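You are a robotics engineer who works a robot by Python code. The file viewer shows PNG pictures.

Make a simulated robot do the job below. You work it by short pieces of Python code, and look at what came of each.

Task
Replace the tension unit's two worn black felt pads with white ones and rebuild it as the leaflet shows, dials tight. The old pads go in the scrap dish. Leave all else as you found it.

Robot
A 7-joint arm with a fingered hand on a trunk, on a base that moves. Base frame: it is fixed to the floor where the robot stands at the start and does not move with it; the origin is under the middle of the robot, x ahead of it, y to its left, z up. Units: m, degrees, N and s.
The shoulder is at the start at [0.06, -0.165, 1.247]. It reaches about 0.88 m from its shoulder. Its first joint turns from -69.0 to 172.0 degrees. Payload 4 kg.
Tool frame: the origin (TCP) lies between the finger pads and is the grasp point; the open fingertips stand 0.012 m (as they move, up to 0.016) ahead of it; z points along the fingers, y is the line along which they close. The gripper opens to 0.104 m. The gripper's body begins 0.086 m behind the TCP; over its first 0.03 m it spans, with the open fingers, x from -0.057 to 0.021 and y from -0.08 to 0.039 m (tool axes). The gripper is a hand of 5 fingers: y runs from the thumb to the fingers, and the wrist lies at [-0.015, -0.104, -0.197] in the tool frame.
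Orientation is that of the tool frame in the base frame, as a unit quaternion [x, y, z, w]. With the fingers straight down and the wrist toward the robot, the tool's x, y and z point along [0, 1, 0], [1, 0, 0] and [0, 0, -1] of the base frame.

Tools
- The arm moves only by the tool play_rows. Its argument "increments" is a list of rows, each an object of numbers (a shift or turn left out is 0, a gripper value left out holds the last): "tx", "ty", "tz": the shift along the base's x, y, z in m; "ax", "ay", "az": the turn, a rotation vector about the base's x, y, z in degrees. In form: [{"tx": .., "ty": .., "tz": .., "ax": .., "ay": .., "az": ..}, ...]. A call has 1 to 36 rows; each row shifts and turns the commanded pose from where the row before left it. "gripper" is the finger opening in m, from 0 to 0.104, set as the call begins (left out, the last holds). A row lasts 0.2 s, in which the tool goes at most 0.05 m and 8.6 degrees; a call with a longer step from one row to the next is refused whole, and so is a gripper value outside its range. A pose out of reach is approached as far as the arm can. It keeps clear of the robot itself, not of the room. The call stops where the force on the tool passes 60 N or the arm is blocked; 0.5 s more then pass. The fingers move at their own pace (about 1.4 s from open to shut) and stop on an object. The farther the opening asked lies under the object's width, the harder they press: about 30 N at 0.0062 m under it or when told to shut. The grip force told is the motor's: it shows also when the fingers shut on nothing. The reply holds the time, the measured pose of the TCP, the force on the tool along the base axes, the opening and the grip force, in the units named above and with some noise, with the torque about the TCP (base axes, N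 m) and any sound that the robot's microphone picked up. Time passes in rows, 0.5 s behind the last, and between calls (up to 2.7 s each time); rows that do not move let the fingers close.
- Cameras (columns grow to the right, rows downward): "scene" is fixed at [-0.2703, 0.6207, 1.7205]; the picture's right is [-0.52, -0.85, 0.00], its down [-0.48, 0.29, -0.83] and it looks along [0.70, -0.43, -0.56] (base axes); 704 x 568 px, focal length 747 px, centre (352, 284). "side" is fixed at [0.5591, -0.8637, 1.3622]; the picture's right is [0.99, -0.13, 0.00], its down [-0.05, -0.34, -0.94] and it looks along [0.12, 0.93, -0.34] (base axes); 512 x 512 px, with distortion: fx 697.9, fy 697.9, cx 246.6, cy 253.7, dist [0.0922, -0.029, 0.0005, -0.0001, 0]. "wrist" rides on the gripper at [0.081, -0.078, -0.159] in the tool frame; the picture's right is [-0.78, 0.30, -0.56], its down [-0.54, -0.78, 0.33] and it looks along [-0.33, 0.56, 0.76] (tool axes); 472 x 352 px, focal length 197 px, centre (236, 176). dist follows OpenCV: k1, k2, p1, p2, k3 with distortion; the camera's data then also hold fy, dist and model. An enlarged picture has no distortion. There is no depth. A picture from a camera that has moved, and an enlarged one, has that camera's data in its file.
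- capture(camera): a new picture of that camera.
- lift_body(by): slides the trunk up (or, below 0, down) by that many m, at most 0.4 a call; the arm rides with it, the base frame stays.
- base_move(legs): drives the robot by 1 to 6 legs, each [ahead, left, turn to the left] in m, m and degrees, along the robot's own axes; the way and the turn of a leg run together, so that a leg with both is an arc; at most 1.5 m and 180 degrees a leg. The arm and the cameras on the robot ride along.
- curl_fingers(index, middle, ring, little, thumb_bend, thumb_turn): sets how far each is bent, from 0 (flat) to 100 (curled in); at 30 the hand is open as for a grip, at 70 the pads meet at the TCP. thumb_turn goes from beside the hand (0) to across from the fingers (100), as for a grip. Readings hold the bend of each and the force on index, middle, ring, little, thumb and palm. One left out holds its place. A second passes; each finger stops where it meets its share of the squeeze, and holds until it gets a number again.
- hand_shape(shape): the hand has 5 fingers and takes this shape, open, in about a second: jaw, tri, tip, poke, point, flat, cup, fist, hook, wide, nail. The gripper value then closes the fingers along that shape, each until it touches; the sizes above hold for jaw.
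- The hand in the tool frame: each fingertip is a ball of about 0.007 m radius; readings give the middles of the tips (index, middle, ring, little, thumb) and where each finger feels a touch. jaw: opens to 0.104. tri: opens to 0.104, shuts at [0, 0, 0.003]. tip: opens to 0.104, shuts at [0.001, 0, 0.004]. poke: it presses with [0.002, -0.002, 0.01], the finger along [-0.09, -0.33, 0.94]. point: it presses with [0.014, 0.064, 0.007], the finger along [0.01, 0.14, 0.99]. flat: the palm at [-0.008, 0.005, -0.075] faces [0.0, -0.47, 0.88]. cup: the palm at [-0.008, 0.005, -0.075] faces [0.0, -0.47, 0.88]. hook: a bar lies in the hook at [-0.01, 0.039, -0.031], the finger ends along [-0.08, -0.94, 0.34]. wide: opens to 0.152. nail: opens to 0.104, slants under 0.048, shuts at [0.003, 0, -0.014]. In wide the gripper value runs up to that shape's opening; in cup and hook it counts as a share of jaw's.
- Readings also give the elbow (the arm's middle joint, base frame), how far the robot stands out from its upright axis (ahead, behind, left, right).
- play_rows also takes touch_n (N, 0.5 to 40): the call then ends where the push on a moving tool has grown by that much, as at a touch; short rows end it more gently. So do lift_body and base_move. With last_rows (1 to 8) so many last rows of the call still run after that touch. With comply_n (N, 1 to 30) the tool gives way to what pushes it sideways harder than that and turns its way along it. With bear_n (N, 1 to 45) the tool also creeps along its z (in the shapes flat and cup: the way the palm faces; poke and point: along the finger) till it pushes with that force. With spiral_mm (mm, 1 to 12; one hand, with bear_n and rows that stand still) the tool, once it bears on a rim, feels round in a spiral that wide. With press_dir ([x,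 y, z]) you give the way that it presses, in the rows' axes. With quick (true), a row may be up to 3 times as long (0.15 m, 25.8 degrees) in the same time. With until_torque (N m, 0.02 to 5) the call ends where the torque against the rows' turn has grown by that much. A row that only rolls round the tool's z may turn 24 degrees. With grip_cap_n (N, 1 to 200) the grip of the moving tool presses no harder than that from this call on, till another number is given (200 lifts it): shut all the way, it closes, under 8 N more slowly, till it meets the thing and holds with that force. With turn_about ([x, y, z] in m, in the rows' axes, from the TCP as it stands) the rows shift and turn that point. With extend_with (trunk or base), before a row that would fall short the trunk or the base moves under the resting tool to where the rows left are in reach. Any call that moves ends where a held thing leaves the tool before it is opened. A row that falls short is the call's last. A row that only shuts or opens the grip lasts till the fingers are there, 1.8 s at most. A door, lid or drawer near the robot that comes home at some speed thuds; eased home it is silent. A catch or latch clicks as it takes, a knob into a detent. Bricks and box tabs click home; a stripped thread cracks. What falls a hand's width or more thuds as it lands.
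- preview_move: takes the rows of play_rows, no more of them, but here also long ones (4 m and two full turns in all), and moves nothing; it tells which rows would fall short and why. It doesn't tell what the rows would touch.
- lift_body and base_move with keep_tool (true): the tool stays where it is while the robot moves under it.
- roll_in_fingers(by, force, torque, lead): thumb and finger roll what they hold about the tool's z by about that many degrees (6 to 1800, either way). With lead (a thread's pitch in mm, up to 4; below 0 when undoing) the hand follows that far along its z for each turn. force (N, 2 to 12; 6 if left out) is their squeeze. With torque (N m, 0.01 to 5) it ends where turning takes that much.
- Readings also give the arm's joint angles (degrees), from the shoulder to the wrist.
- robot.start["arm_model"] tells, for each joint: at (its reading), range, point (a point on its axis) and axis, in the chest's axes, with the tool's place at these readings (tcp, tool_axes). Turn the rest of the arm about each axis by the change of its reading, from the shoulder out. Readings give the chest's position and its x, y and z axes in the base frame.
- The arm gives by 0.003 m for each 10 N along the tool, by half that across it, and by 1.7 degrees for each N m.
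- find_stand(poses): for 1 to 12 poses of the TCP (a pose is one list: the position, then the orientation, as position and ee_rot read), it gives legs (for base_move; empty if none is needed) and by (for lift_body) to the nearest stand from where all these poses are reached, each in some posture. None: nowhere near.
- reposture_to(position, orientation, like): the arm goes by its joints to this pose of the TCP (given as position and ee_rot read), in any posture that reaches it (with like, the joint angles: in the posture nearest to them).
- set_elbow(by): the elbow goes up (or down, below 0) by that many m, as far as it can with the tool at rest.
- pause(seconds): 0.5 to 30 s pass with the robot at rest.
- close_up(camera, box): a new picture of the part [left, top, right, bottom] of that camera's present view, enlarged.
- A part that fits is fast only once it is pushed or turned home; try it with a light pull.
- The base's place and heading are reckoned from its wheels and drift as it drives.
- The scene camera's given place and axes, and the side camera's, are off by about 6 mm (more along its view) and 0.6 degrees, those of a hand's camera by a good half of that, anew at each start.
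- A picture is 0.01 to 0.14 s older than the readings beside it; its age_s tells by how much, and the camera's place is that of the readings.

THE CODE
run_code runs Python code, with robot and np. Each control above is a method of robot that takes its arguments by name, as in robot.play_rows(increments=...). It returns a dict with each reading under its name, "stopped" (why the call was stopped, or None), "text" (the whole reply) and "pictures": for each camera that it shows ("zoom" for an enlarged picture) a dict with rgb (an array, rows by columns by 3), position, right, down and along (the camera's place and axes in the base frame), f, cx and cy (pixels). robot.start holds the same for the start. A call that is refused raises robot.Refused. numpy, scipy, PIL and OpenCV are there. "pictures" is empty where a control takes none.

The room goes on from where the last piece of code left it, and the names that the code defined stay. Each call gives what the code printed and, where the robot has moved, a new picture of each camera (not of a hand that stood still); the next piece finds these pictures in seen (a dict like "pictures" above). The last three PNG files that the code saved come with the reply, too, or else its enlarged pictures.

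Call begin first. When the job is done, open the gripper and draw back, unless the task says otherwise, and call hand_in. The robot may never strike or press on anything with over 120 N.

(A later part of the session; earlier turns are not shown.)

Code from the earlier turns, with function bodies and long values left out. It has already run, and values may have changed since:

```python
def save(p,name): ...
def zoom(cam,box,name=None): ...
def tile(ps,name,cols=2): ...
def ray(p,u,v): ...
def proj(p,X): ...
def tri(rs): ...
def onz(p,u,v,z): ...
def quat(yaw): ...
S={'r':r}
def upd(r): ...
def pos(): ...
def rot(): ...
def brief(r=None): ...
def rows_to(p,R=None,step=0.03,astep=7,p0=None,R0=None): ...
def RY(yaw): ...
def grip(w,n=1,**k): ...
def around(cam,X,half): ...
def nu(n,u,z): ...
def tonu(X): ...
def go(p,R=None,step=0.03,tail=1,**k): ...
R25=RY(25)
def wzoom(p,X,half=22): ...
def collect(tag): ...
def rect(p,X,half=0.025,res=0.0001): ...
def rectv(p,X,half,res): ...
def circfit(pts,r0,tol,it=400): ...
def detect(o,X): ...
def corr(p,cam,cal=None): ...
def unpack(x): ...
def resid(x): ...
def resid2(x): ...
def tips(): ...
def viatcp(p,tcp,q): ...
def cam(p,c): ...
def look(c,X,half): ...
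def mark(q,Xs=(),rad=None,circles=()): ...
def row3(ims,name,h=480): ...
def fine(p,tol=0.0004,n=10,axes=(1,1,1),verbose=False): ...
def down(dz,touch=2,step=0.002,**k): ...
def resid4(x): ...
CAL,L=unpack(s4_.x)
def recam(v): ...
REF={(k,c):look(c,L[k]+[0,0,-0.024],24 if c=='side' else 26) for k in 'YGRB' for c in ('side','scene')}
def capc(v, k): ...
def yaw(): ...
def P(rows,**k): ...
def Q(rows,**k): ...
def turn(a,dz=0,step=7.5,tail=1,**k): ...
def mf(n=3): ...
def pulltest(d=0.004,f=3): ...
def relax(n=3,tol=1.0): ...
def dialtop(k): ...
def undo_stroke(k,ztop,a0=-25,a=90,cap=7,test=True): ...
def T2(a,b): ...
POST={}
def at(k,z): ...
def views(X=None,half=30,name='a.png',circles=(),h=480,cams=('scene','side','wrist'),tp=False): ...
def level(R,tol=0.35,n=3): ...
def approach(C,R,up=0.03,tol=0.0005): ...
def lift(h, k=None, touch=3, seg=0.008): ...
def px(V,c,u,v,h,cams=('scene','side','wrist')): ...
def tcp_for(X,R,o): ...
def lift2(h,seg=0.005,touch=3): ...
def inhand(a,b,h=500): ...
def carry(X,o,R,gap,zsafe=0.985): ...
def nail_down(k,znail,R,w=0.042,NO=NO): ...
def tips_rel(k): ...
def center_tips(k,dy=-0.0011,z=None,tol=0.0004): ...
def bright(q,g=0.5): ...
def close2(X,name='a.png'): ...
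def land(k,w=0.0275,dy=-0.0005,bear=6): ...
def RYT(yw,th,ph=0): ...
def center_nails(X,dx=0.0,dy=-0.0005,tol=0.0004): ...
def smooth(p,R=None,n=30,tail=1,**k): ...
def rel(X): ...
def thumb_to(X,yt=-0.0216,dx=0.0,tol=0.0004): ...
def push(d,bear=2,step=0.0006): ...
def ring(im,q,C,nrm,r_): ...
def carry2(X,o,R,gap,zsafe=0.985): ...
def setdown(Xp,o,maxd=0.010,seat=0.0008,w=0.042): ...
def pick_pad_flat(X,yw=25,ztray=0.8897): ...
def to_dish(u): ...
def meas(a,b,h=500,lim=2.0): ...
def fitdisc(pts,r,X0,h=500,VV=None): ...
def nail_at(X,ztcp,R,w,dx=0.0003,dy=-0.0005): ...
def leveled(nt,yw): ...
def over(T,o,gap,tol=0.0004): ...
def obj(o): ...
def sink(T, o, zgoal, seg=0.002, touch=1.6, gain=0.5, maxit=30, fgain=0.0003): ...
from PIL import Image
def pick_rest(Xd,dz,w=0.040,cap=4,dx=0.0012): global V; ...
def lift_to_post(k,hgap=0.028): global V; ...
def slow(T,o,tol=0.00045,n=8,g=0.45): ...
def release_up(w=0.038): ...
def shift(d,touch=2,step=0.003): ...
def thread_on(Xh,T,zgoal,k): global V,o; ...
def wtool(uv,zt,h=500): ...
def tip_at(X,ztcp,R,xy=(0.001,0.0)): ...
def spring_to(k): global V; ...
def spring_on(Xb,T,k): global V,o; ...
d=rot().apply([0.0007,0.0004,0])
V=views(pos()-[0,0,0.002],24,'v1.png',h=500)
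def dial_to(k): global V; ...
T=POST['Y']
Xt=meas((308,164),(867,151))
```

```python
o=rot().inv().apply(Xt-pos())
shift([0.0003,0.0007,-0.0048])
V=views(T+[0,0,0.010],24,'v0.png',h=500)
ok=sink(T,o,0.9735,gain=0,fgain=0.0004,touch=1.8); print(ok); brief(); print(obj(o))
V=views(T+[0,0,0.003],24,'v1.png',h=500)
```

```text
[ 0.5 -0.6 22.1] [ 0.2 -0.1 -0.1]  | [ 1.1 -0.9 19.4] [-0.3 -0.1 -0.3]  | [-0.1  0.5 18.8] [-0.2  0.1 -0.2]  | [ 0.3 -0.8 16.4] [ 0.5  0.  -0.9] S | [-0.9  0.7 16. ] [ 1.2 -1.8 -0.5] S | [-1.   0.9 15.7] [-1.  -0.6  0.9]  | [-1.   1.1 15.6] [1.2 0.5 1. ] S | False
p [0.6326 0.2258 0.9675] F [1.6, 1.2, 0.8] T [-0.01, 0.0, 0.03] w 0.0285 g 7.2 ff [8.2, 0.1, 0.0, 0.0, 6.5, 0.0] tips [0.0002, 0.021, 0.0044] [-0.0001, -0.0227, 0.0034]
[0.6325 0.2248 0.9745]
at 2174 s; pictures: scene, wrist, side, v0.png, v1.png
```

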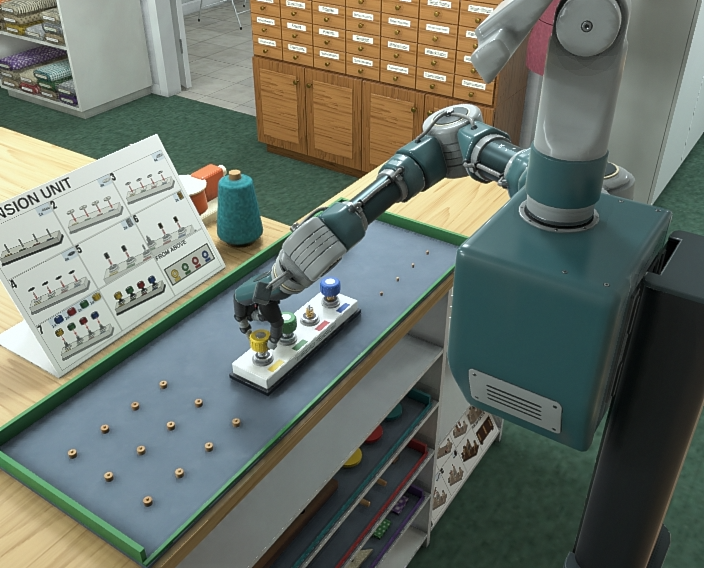

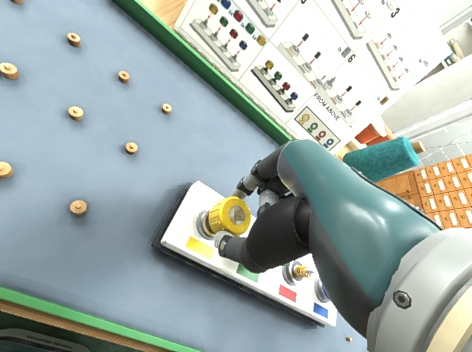

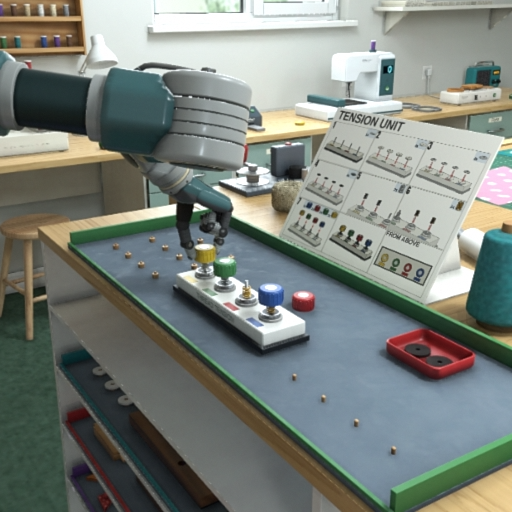

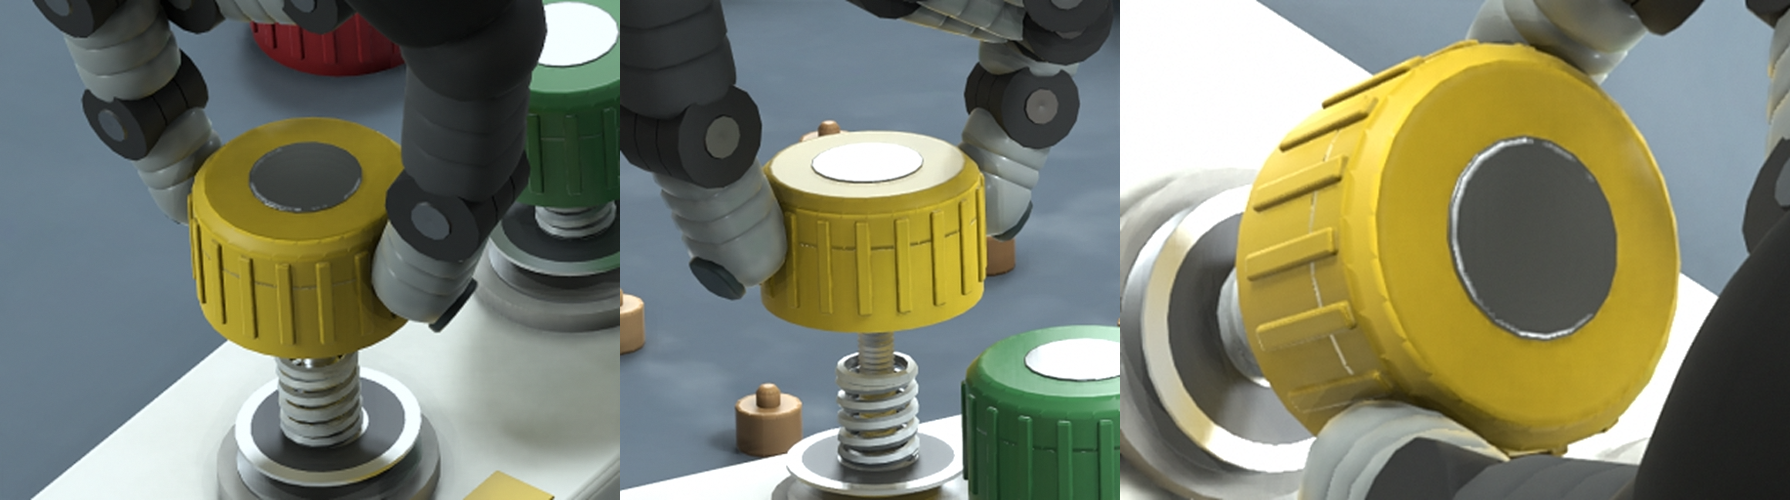

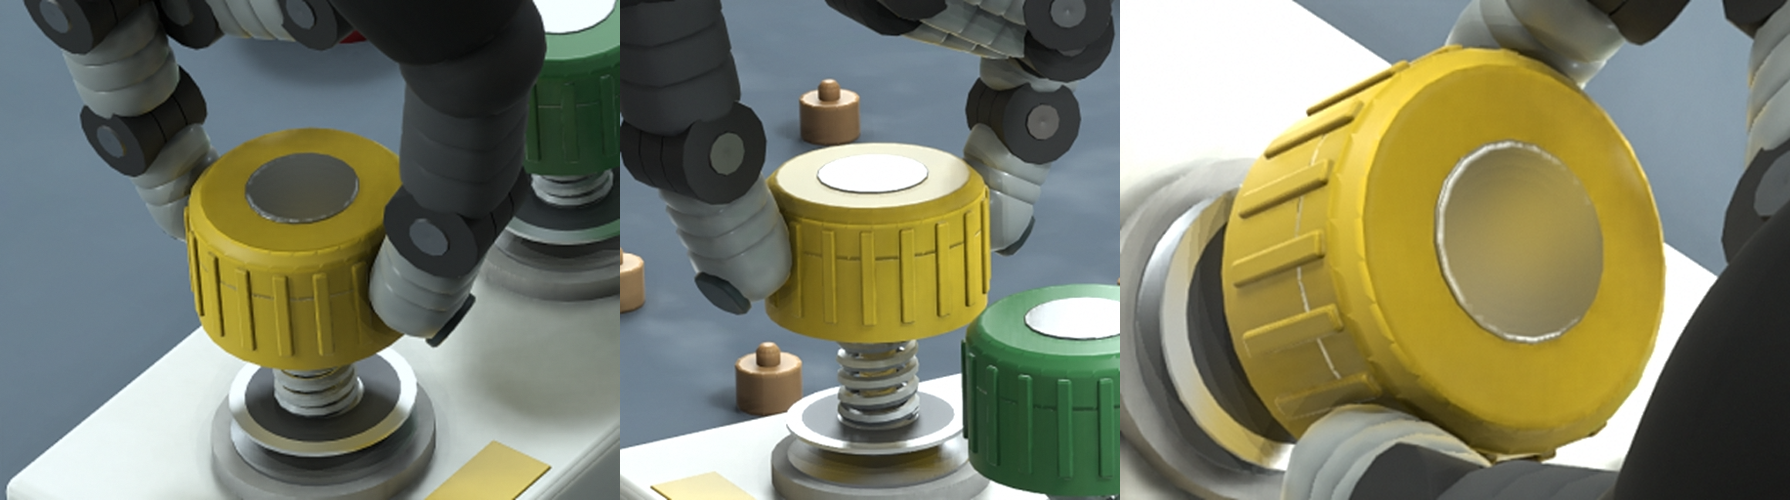

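```python
print('rise',dialtop('Y')[0]); print(relax())
r=P([{}]*3,bear_n=2); brief()
r=P([{'az':5}]*8+[{}],bear_n=2); brief(); print(relax())
for i in range(3):
    r=P([{'az':-5}]*6+[{}]*2,bear_n=2.5); print(round(yaw()),r['position'],r.get('mean force'),r['torque'],r.get('sound'))
print(r['text'][:600])
V=views(T+[0,0,0.003],24,'v1.png',h=500)
```

```text
rise 3.635022028986084
[0.6  0.4  1.76]
p [0.6347 0.2259 0.968 ] F [0.5, -0.6, 1.8] T [-0.01, 0.08, 0.04] w 0.0264 g 7.0 ff [7.9, 0.1, 0.0, 0.1, 6.8, 0.0] tips [0.0006, 0.0211, 0.0039] [0.0, -0.0242, 0.0041]
p [0.6316 0.2273 0.9662] F [-4.0, 1.5, 2.2] T [0.0, 0.04, -0.2] w 0.0291 g 6.9 ff [6.0, 0.1, 0.0, 0.0, 9.5, 0.0] tips [-0.0001, 0.0201, 0.003] [0.0042, -0.0226, 0.0037]
[-3.62  0.76  2.42]
36 [0.6304, 0.2294, 0.9643] [-1.52, 4.33, 2.3] [0.01, -0.02, 0.03] None
6 [0.632, 0.2289, 0.9647] [2.66, 4.95, 1.84] [0.05, -0.09, 0.05] None
-25 [0.6338, 0.2294, 0.9646] [7.41, 4.15, 2.23] [0.0, -0.11, 0.1] None
time_s: 2188.3
position: [0.6338, 0.2294, 0.9646]
ee_rot: [0.842, 0.54, 0.003, -0.001]
contact_force: [7.5, 4.0, 2.6]
mean force: [7.41, 4.15, 2.23]
torque: [0.0, -0.11, 0.1]
width: 0.0297
grip_force: 6.5
shape: tip
bend: [58.0, 100.0, 100.0, 100.0, 58.0, 100.0]
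finger forces: [10.6, 0.0, 0.0, 0.0, 5.0, 0.1]
fingertips: [[0.0009, 0.0226, 0.0025], [-0.0078, -0.0017, -0.0592], [-0.025, -0.0037, -0.0662], [-0.0374, -0.0051, -0.0712], [0.0019, -0.0207, 0.0021]]
touch: [[-0.0001, 0.0176, 0.0042], -, -, -, [-0.0002, -0.0165, 0.0008]]
joint angles: [71.3, 23.0, -89.2, 104.3, 41.4, -110.6, 124.9]
elbo
at 2188 s; pictures: scene, wrist, side, v1.png
```

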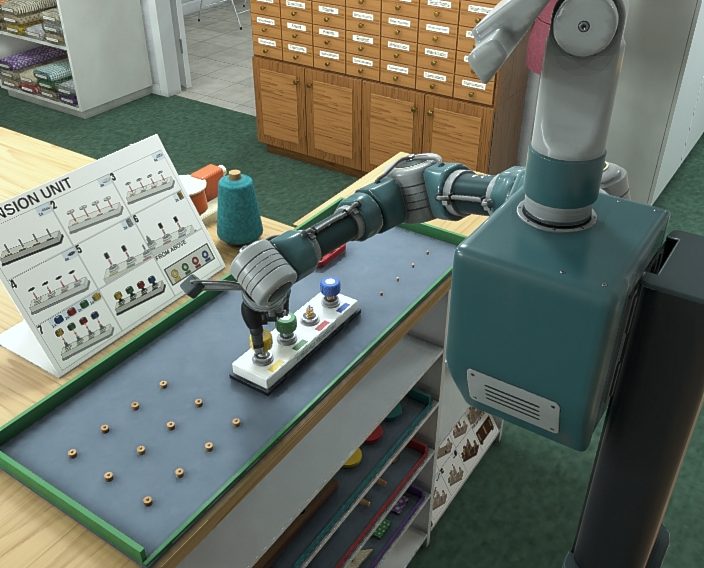

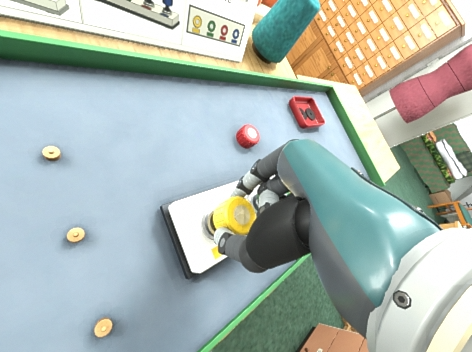

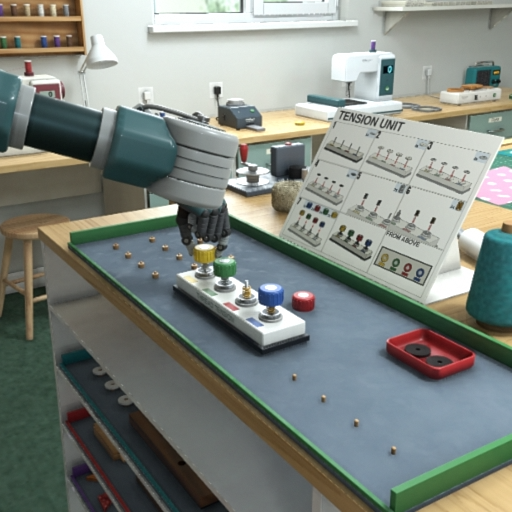

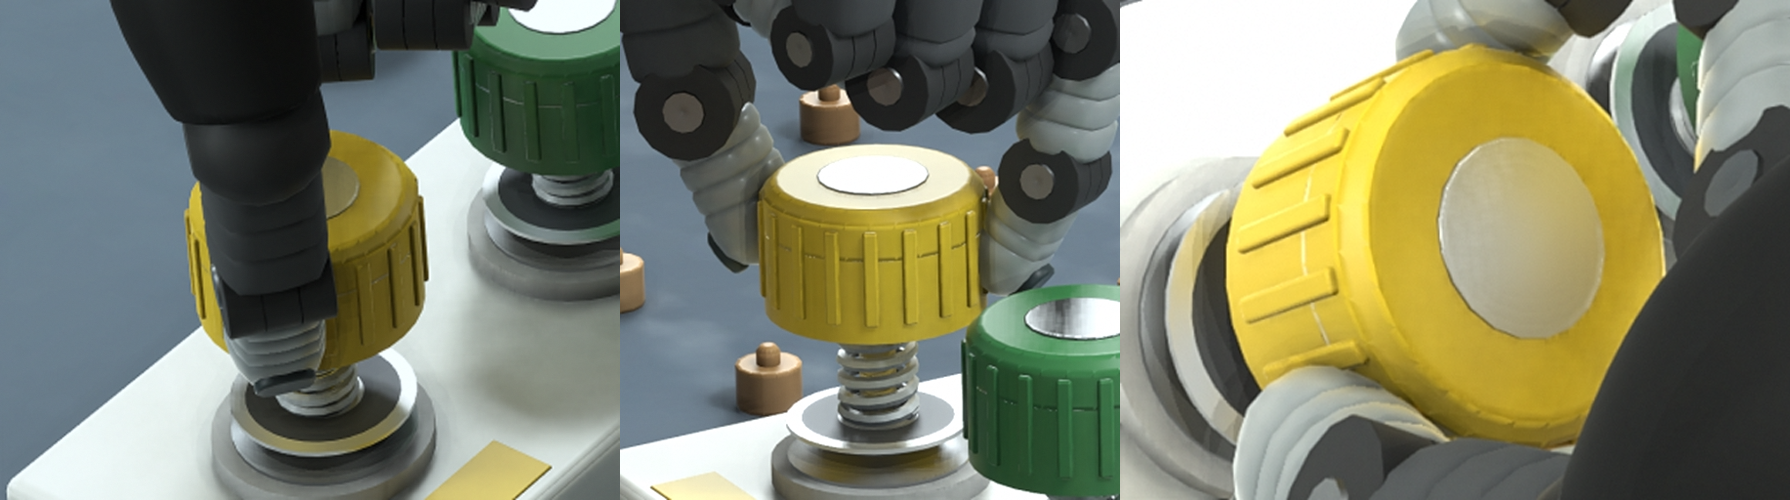

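```python
grip(0.048,3); brief()
C=np.r_[T[:2],0.9675]
go(C,RY(25)); fine(C,tol=0.0008,n=4); print(rel(T))
h,v=dialtop('Y'); print('rise',h)
V=views(T+[0,0,0.003],24,'v1.png',h=500)
```

```text
p [0.6347 0.2292 0.9651] F [0.1, 0.3, 0.6] T [0.01, -0.01, -0.01] w 0.0473 g 0.1 ff [0.0, 0.0, 0.0, 0.0, 0.1, 0.0] tips [-0.0002, 0.031, 0.0045] [0.0004, -0.0321, 0.003]
[array([ 0.1, 31.6, -4.7]), array([  0.7, -31.5,  -6.2])]
rise 3.403422749664327
at 2195 s; pictures: scene, wrist, side, v1.png
```

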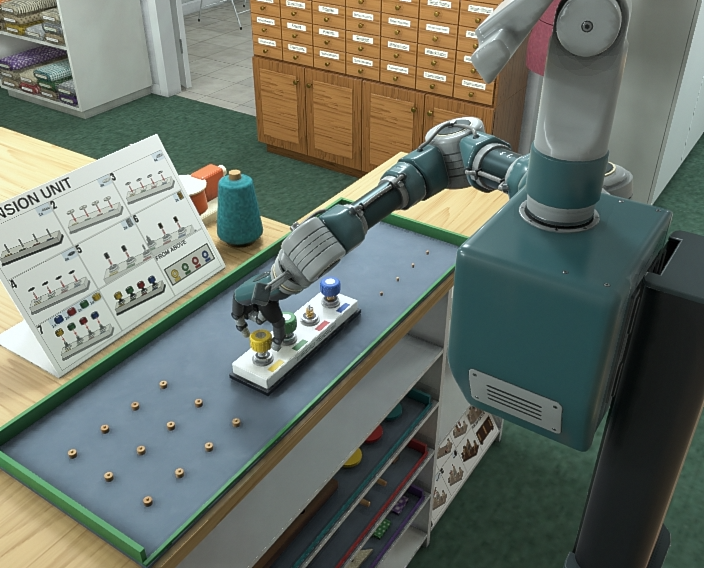

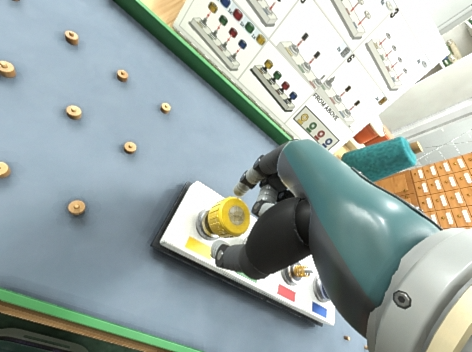

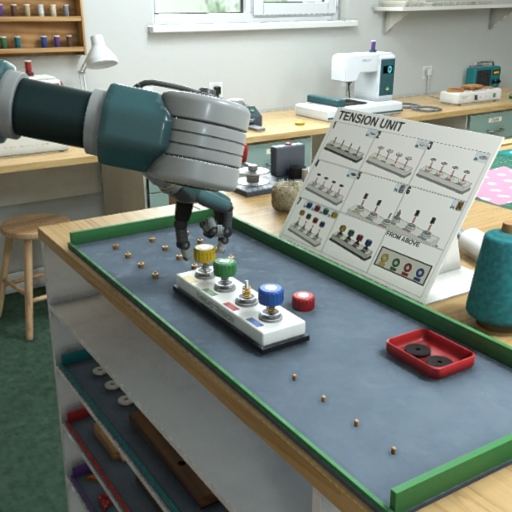

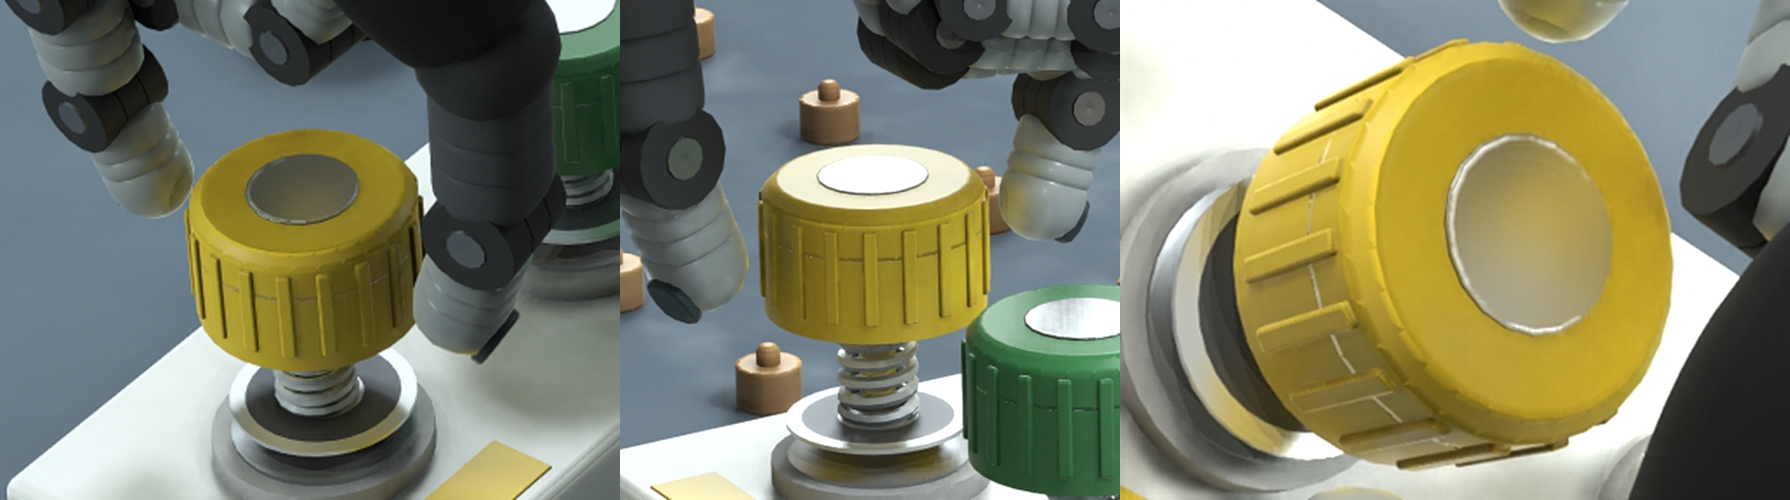

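```python
AX={'Y':meas((302,189),(873,176))}
def tstroke(k,rise,a=90,a0=65,cap=7,tq=0.14,step=5,xo=0.0):
    C=np.r_[AX[k][:2],L[k][2]+rise/1000-0.0072]
    R=RY(a0); C=C+R.apply([xo,0.0005,0])
    go(C,R); fine(C,tol=0.0009,n=4)
    r=P([{}],gripper=0.0,grip_cap_n=cap); F0=mf(); y0=yaw()
    n=int(np.ceil(a/step)); r=Q([{'az':-a/n,'tz':-a/360*0.001/n}]*n+[{}],until_torque=tq); st=r['stopped']; Tq=r['torque'][2]; snd=r.get('sound')
    F1=mf(); Tq2=S['r']['torque'][2]; turned=y0-yaw()
    print(k,'turned',round(turned),'T',Tq,Tq2,'F0',rot().inv().apply(F0).round(1),'F1',rot().inv().apply(F1).round(1),'w',S['r']['width'],'S' if st else '',snd or '')
    grip(0.047)
    return turned,bool(st),np.linalg.norm(F1[:2])
rise=3.4
for i in range(3):
    t,st,f=tstroke('Y',rise); rise-=t/360
    if st or f>4.5: break
go(pos(),RY(25)); h,v=dialtop('Y'); print('rise',h,'expected',rise); rise=h
V=views(T+[0,0,0.003],24,'v1.png',h=450)
```

```text
X [0.6337 0.2244 0.9745] err 0.26
Y turned 90 T 0.05 0.04 F0 [ 1.7  0.1 -0.2] F1 [-1.1  2.  -0. ] w 0.0301  
Y turned 90 T 0.01 0.03 F0 [-0.5 -0.4 -0. ] F1 [ 0.7 -0.   0.2] w 0.0326  
Y turned 90 T 0.06 0.03 F0 [-0.3  0.6 -0.1] F1 [-0.2  1.1  0. ] w 0.0298  
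rise 2.6904763452997273 expected 2.652410374487542
at 2235 s; pictures: scene, wrist, side, v1.png
```

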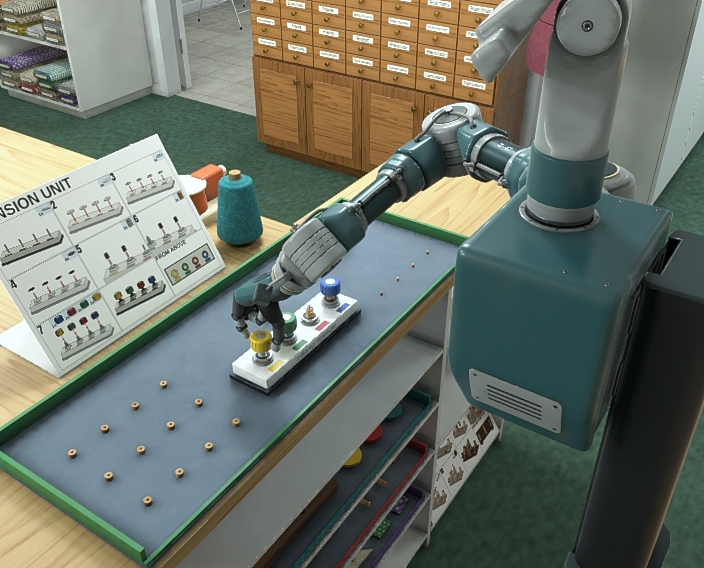

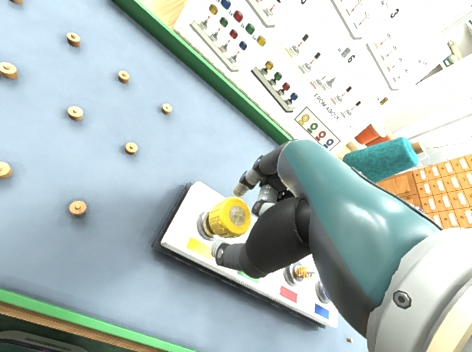

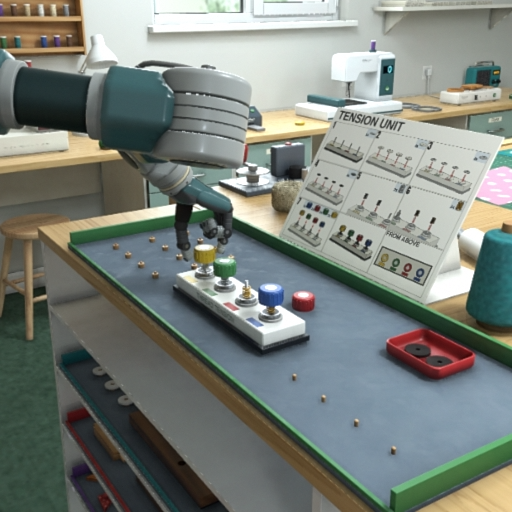

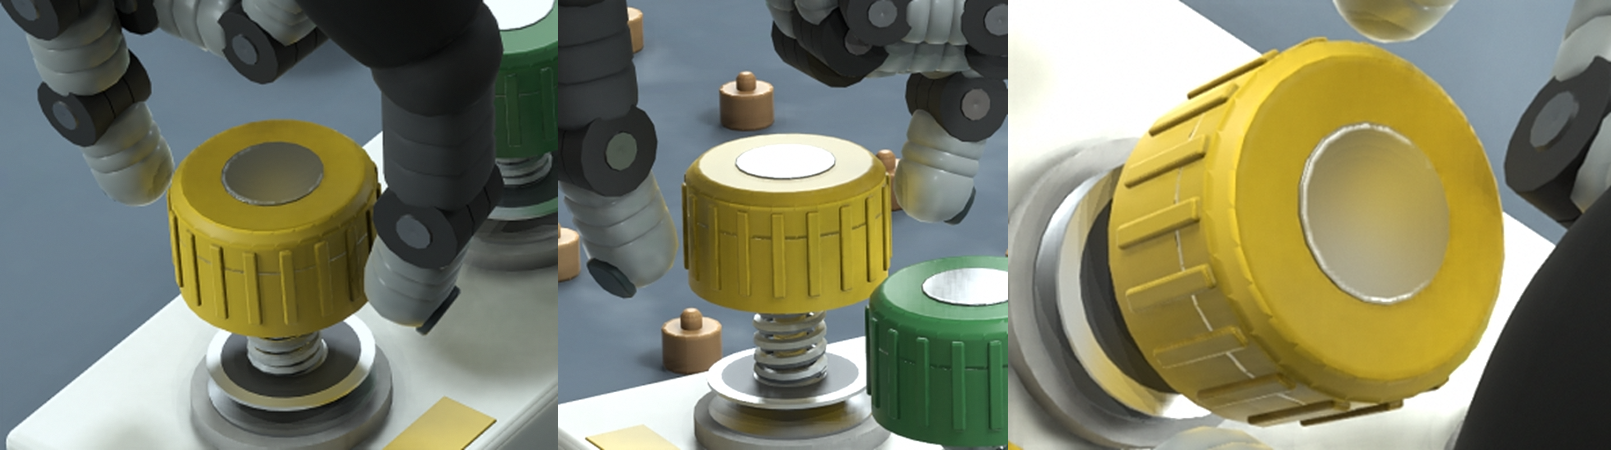

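```python
for i in range(8):
    t,st,f=tstroke('Y',rise); rise-=t/360
    if st or f>4.5: break
go(pos(),RY(25)); h,v=dialtop('Y'); print('rise',h,'expected',rise); rise=h
V=views(T+[0,0,0.0],24,'v1.png',h=450)
```

```text
Y turned 90 T 0.03 0.08 F0 [1.4 0.2 0.1] F1 [-3.1  2.  -0.4] w 0.0295  
Y turned 90 T 0.02 0.02 F0 [-0.1 -0.3 -0.2] F1 [0.1 1.7 0.2] w 0.031  
Y turned 90 T 0.03 0.06 F0 [ 1.2  1.2 -0. ] F1 [1.  3.1 0.1] w 0.0297  
Y turned 90 T 0.03 -0.02 F0 [ 0.2 -0.2  0.1] F1 [-2.5  0.8 -0. ] w 0.0307  
Y turned 89 T 0.05 0.03 F0 [ 1.   0.6 -0.2] F1 [-1.   0.9 -1.3] w 0.0278  
Y turned 90 T -0.02 0.0 F0 [ 1.6 -1.2  0.1] F1 [0.3 1.2 0.2] w 0.0283  
Y turned 90 T 0.03 0.01 F0 [ 0.1  0.  -0.1] F1 [-1.4  2.2  0.2] w 0.0284  
Y turned 90 T 0.02 0.02 F0 [ 2.3 -0.6 -0.2] F1 [ 0.8  2.7 -0.1] w 0.0277  
rise 0.7777824363072144 expected 0.6936252995887141
at 2341 s; pictures: scene, wrist, side, v1.png
```

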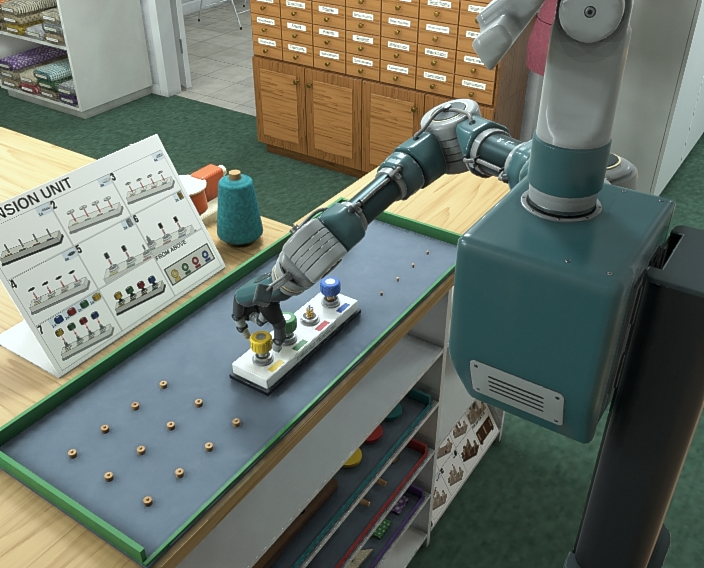

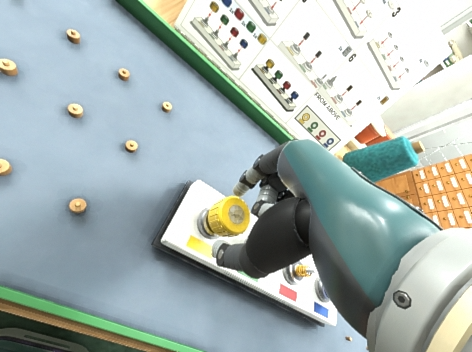

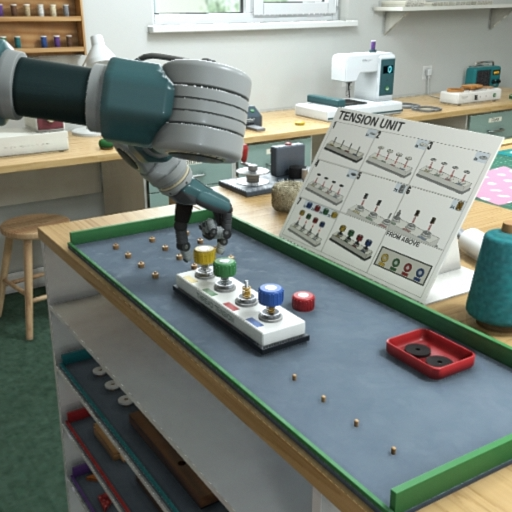

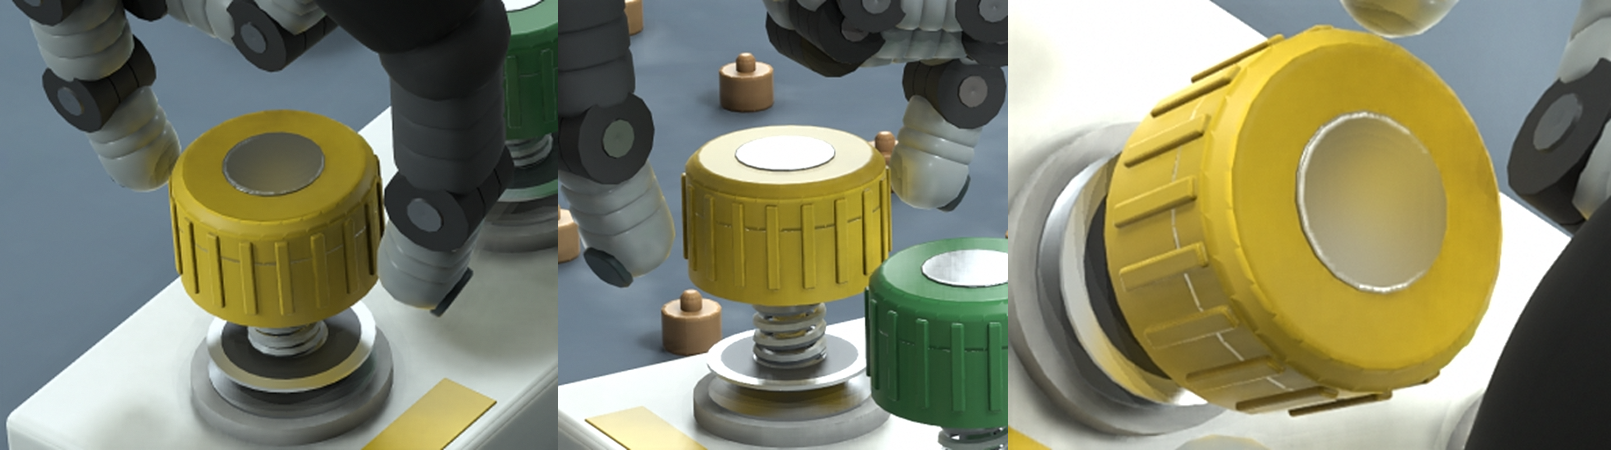

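```python
def mt(n=4):
    out=[]
    for i in range(n): r=Q([{}]); out.append(r['torque'][2])
    return float(np.mean(out))
def fstroke(k,rise,tmax=0.28,a=90,a0=65,cap=14,seg=10):
    C=np.r_[AX[k][:2],L[k][2]+rise/1000-0.0075]
    R=RY(a0); C=C+R.apply([0,0.0003,0])
    go(C,R); fine(C,tol=0.0007,n=5)
    r=P([{}],gripper=0.0,grip_cap_n=cap); F0=mf(); y0=yaw(); t0=mt(2); log=[]; done=False
    print('F0',rot().inv().apply(F0).round(1),'T0',round(t0,3),'w',S['r']['width'])
    while y0-yaw()<a-3:
        r=Q([{'az':-seg/4,'tz':-seg/360*0.001/4}]*4+[{}],until_torque=0.2); snd=r.get('sound'); tt=mt(3); F=rot().inv().apply(np.array(S['r']['contact_force']))
        print((round(y0-yaw()),round(tt,3),F.round(1).tolist(),snd or ''),end=' ')
        if tt>=tmax: done=True; break
        if np.linalg.norm(F[:2])>6.5 or snd: break
    turned=y0-yaw(); print()
    grip(0.047)
    return turned,done
t,st,f=tstroke('Y',rise); rise-=t/360
t,done=fstroke('Y',rise); rise-=t/360
go(pos(),RY(25)); h,v=dialtop('Y'); print('rise',h,'expected',rise,done); rise=h
V=views(T+[0,0,0.0],24,'v1.png',h=450)
```

```text
Y turned 90 T -0.03 0.06 F0 [0.4 0.1 0.3] F1 [ 1.3  2.8 -0.2] w 0.0289  
F0 [-1.9  2.4 -0. ] T0 -0.03 w 0.026
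(9, -0.013, [-2.9, 0.2, 0.1], '') (20, 0.033, [-2.0, 2.3, -0.4], '') (29, 0.037, [-1.5, 1.8, 0.7], '') (40, 0.053, [0.1, 1.6, 0.6], '') (50, 0.013, [-1.0, 4.1, 0.9], '') (60, 0.053, [-0.6, 3.8, -0.3], '') (70, 0.023, [0.2, 3.9, -0.3], '') (80, 0.037, [-1.6, 2.1, -0.7], '') (89, 0.06, [-1.4, 3.1, -0.3], '') 
rise 0.25034158712270355 expected 0.27926397867531416 False
at 2385 s; pictures: scene, wrist, side, v1.png
```

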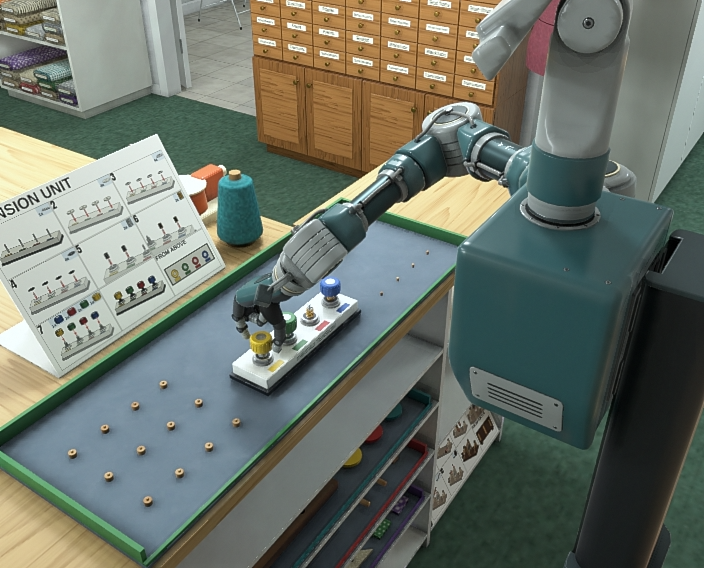

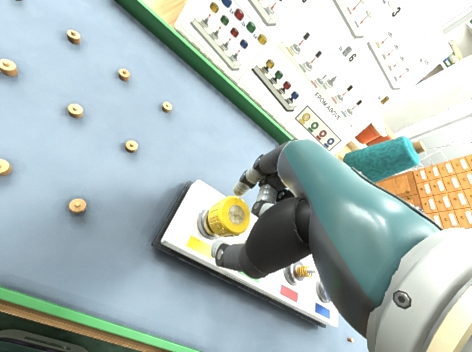

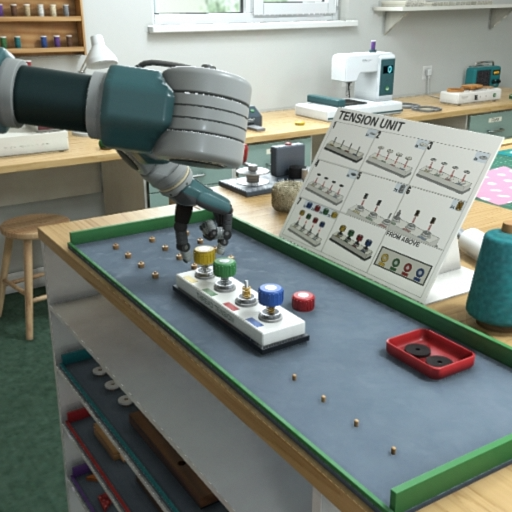

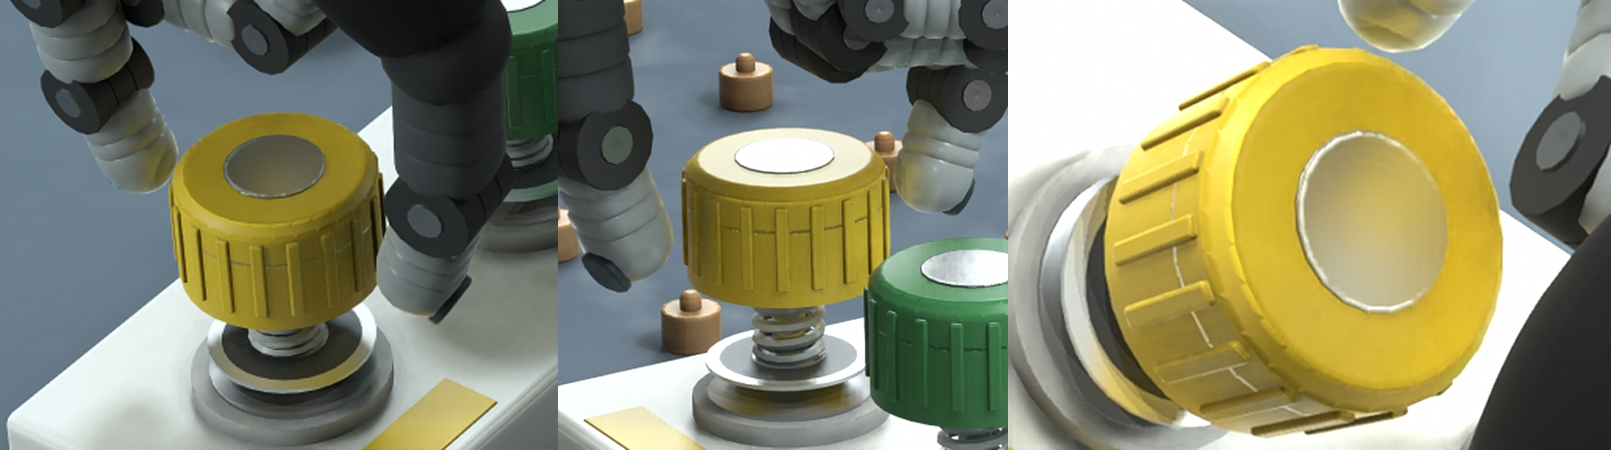

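```python
def fstroke(k,rise,tmax=0.28,a=90,a0=65,cap=14,seg=10,yo=0.0010,xo=0.0):
    C=np.r_[AX[k][:2],L[k][2]+rise/1000-0.0075]
    R=RY(a0); C=C+R.apply([xo,yo,0])
    go(C,R); fine(C,tol=0.0007,n=5)
    r=P([{}],gripper=0.0,grip_cap_n=cap); F0=mf(); y0=yaw(); t0=mt(2); done=False
    print('F0',rot().inv().apply(F0).round(1),'T0',round(t0,3),'w',S['r']['width'])
    while y0-yaw()<a-3:
        ax=rot().apply([-xo,-yo,0])
        r=Q([{'az':-seg/4,'tz':-seg/360*0.001/4}]*4+[{}],until_torque=0.2,turn_about=list(map(float,ax))); snd=r.get('sound'); tt=mt(3); F=rot().inv().apply(np.array(S['r']['contact_force']))
        print((round(y0-yaw()),round(tt,3),F.round(1).tolist(),snd or ''),end=' ')
        if tt>=tmax: done=True; break
        if np.linalg.norm(F[:2])>6.5 or snd: break
    turned=y0-yaw(); print(S['r']['finger forces'],S['r'].get('touch'))
    grip(0.047)
    return turned,done
t,done=fstroke('Y',rise); rise-=t/360
go(pos(),RY(25)); h,v=dialtop('Y'); print('rise',h,'expected',rise,done); rise=h
V=views(T+[0,0,0.0],24,'v1.png',h=450)
```

```text
F0 [1.1 0.5 0.2] T0 0.055 w 0.0307
(10, -0.02, [0.3, 2.0, 0.5], '') (20, 0.04, [2.1, -0.4, -0.1], '') (30, 0.043, [2.9, 0.4, 0.4], '') (40, 0.043, [0.7, 1.6, 0.5], '') (50, 0.063, [1.4, 0.1, -0.6], '') (60, 0.05, [0.3, -0.3, -0.9], '') (70, 0.09, [0.7, -1.8, -0.1], '') (80, 0.067, [3.0, -0.4, 0.5], '') (90, 0.077, [2.5, -0.8, -0.1], '') [13.1, 0.0, 0.0, 0.0, 13.9, 0.0] [[-0.0018, 0.0161, 0.0037], None, None, None, [0.0004, -0.0192, 0.0017]]
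rise 0.02842614460875754 expected 0.00021140454213824933 False
at 2415 s; pictures: scene, wrist, side, v1.png
```

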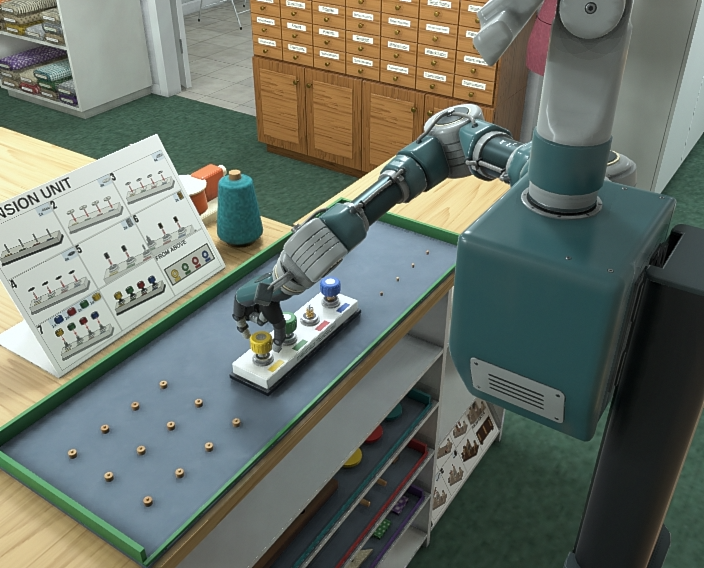

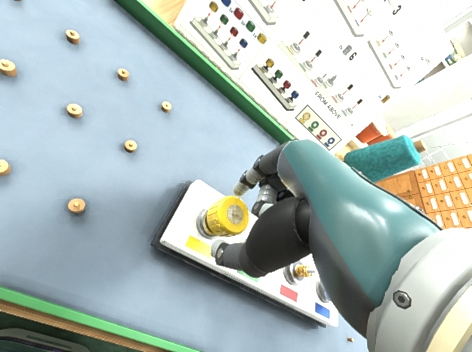

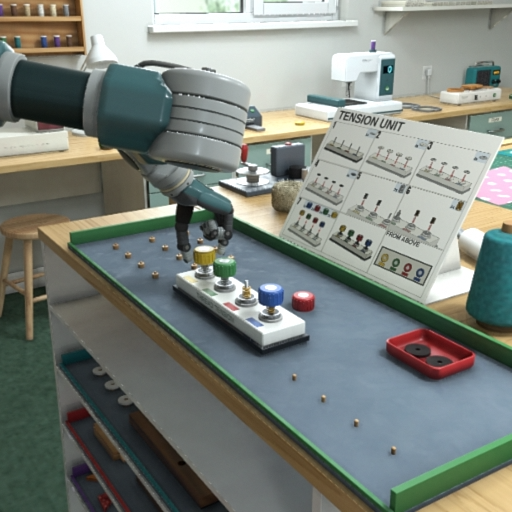

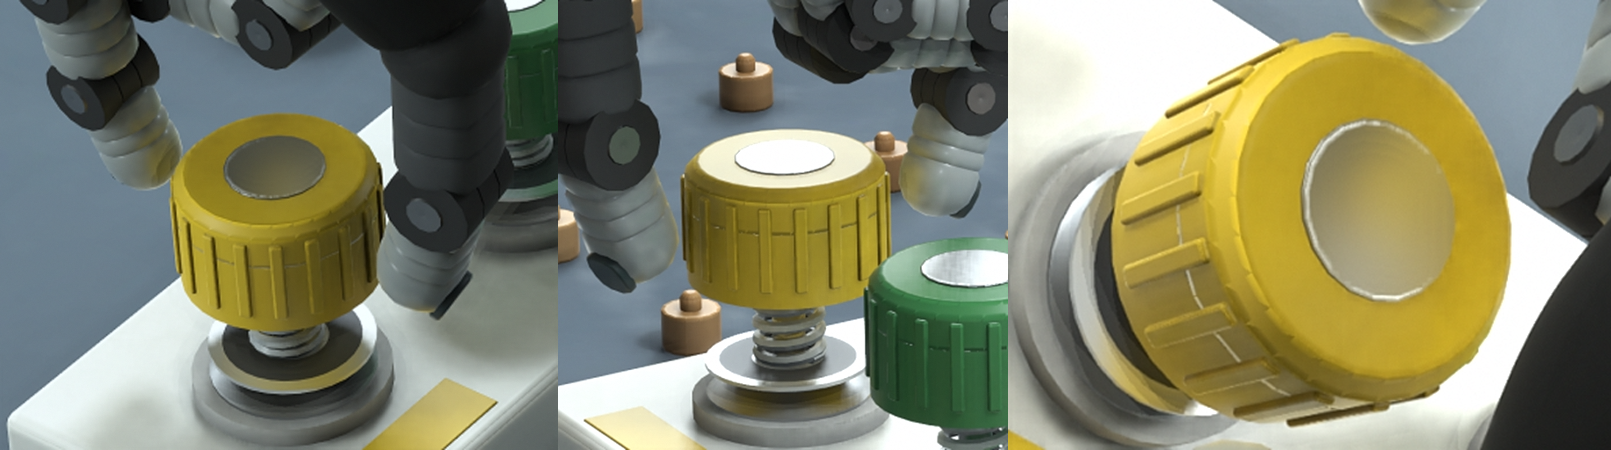

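```python
t,done=fstroke('Y',rise,seg=8); rise-=t/360
go(pos(),RY(25)); h,v=dialtop('Y'); print('rise',h,'expected',rise,done); rise=h
V=views(T+[0,0,0.0],24,'v1.png',h=450)
```

```text
F0 [-0.7 -0.9 -0. ] T0 -0.055 w 0.0292
(8, 0.103, [-1.4, -1.2, 0.4], '') (16, 0.103, [-3.0, -1.0, 0.8], '') (24, 0.087, [-3.7, -0.8, -0.2], '') (32, 0.09, [-2.8, -0.0, -0.2], '') (40, 0.103, [-3.2, -0.8, 0.3], '') (48, 0.127, [-3.5, -0.9, 0.1], '') (56, 0.113, [-3.2, -0.4, -0.2], '') (64, 0.137, [-3.2, 0.2, 0.0], '') (72, 0.133, [-4.3, -0.9, 0.4], '') (80, 0.14, [-5.2, 1.3, -0.7], '') (88, 0.17, [-1.8, 0.9, -0.7], '') [14.6, 0.0, 0.0, 0.0, 13.3, 0.1] [[-0.0011, 0.0164, 0.0032], None, None, None, [-0.0005, -0.0186, 0.0006]]
rise -0.13965541063675402 expected -0.21569845763424134 False
at 2448 s; pictures: scene, wrist, side, v1.png
```

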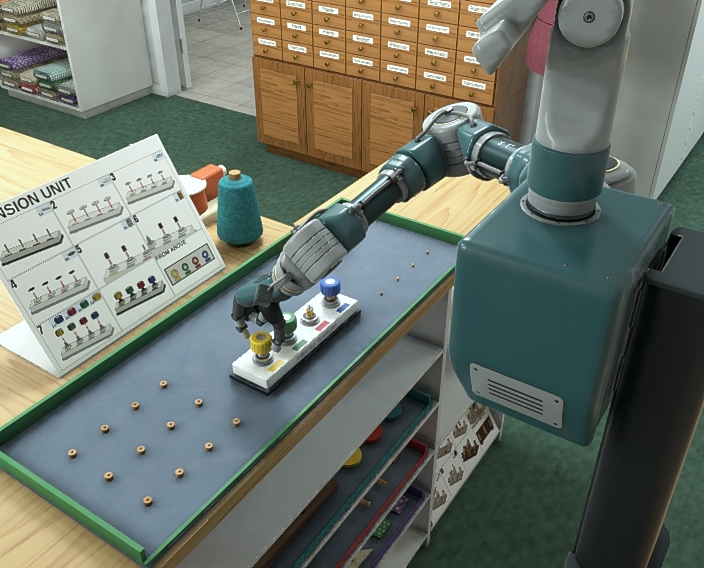

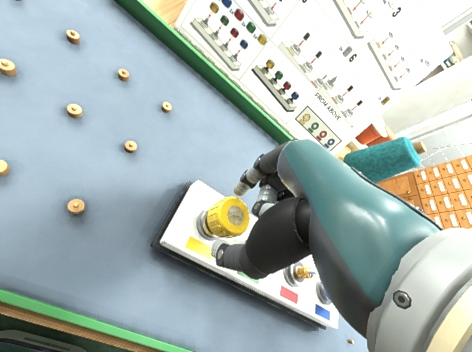

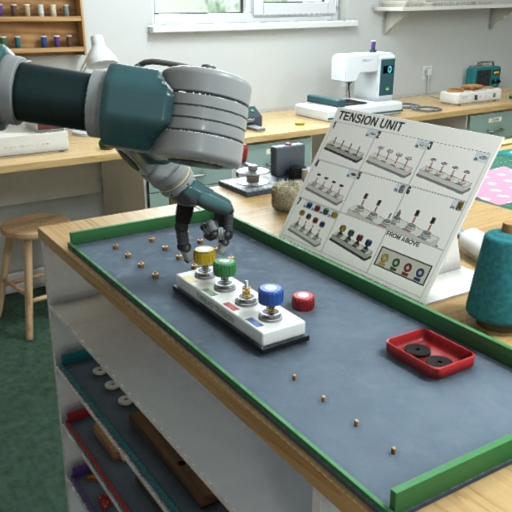

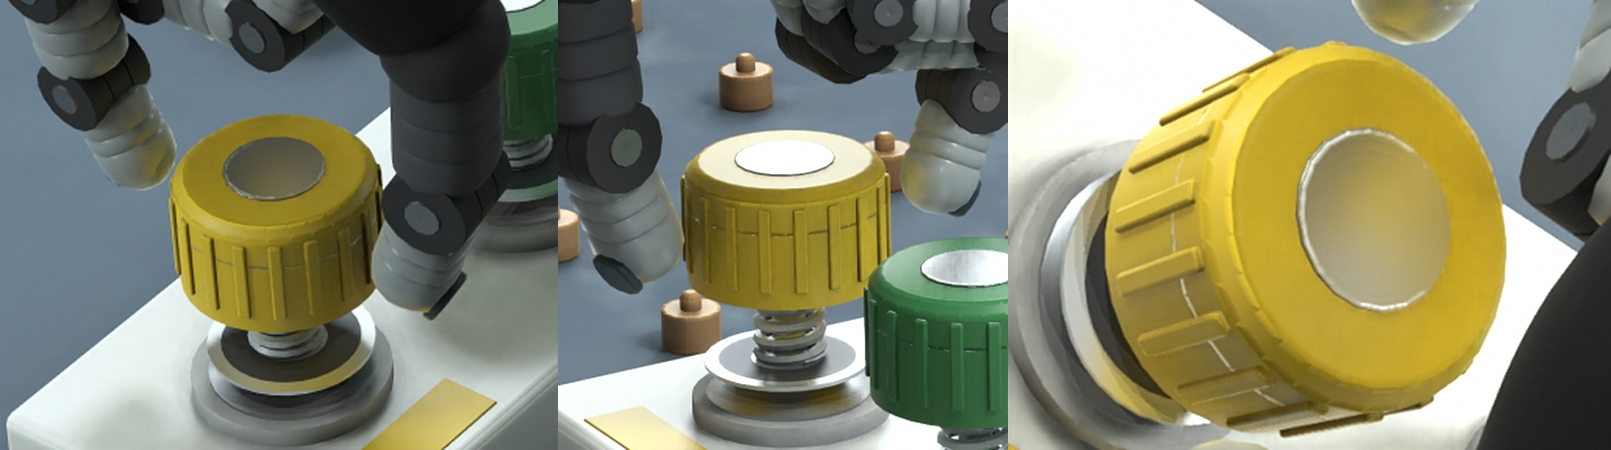

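```python
import cv2
def cmp_ref(k,cam='side'):
    q0=REF[k,cam]; q1=look(cam,L[k]+[0,0,-0.024],24)
    a=np.asarray(q0['rgb']).astype(np.uint8); b=np.asarray(q1['rgb']).astype(np.uint8)
    print(a.shape,b.shape,q0['cx'],q1['cx'],q0['cy'],q1['cy'])
    Image.fromarray(np.hstack([a,b])).save('v0.png'); return q0,q1,a,b
q0,q1,a,b=cmp_ref('Y')
def shift_of(a,b,box):
    x0,y0,x1,y1=box
    A=cv2.cvtColor(a,cv2.COLOR_RGB2GRAY).astype(np.float32); B=cv2.cvtColor(b,cv2.COLOR_RGB2GRAY).astype(np.float32)
    m=8; res=cv2.matchTemplate(B[y0-m:y1+m,x0-m:x1+m],A[y0:y1,x0:x1],cv2.TM_CCOEFF_NORMED); j,i=np.unravel_index(res.argmax(),res.shape)
    def sub(l,c,r): return 0.5*(l-r)/(l-2*c+r)
    return (i-m+sub(*res[j,i-1:i+2]),j-m+sub(*res[j-1:j+2,i]),res.max())
s=abs(proj(q1,L['Y']+[0,0,0.001])[1]-proj(q1,L['Y'])[1]); print('px/mm',s,proj(q1,L['Y']))
```

```text
(512, 512, 3) (512, 512, 3) 699.6 699.6 167.3 167.3
px/mm 6.044573086885578 [252.2438 114.776 ]
at 2448 s; pictures: v0.png
```

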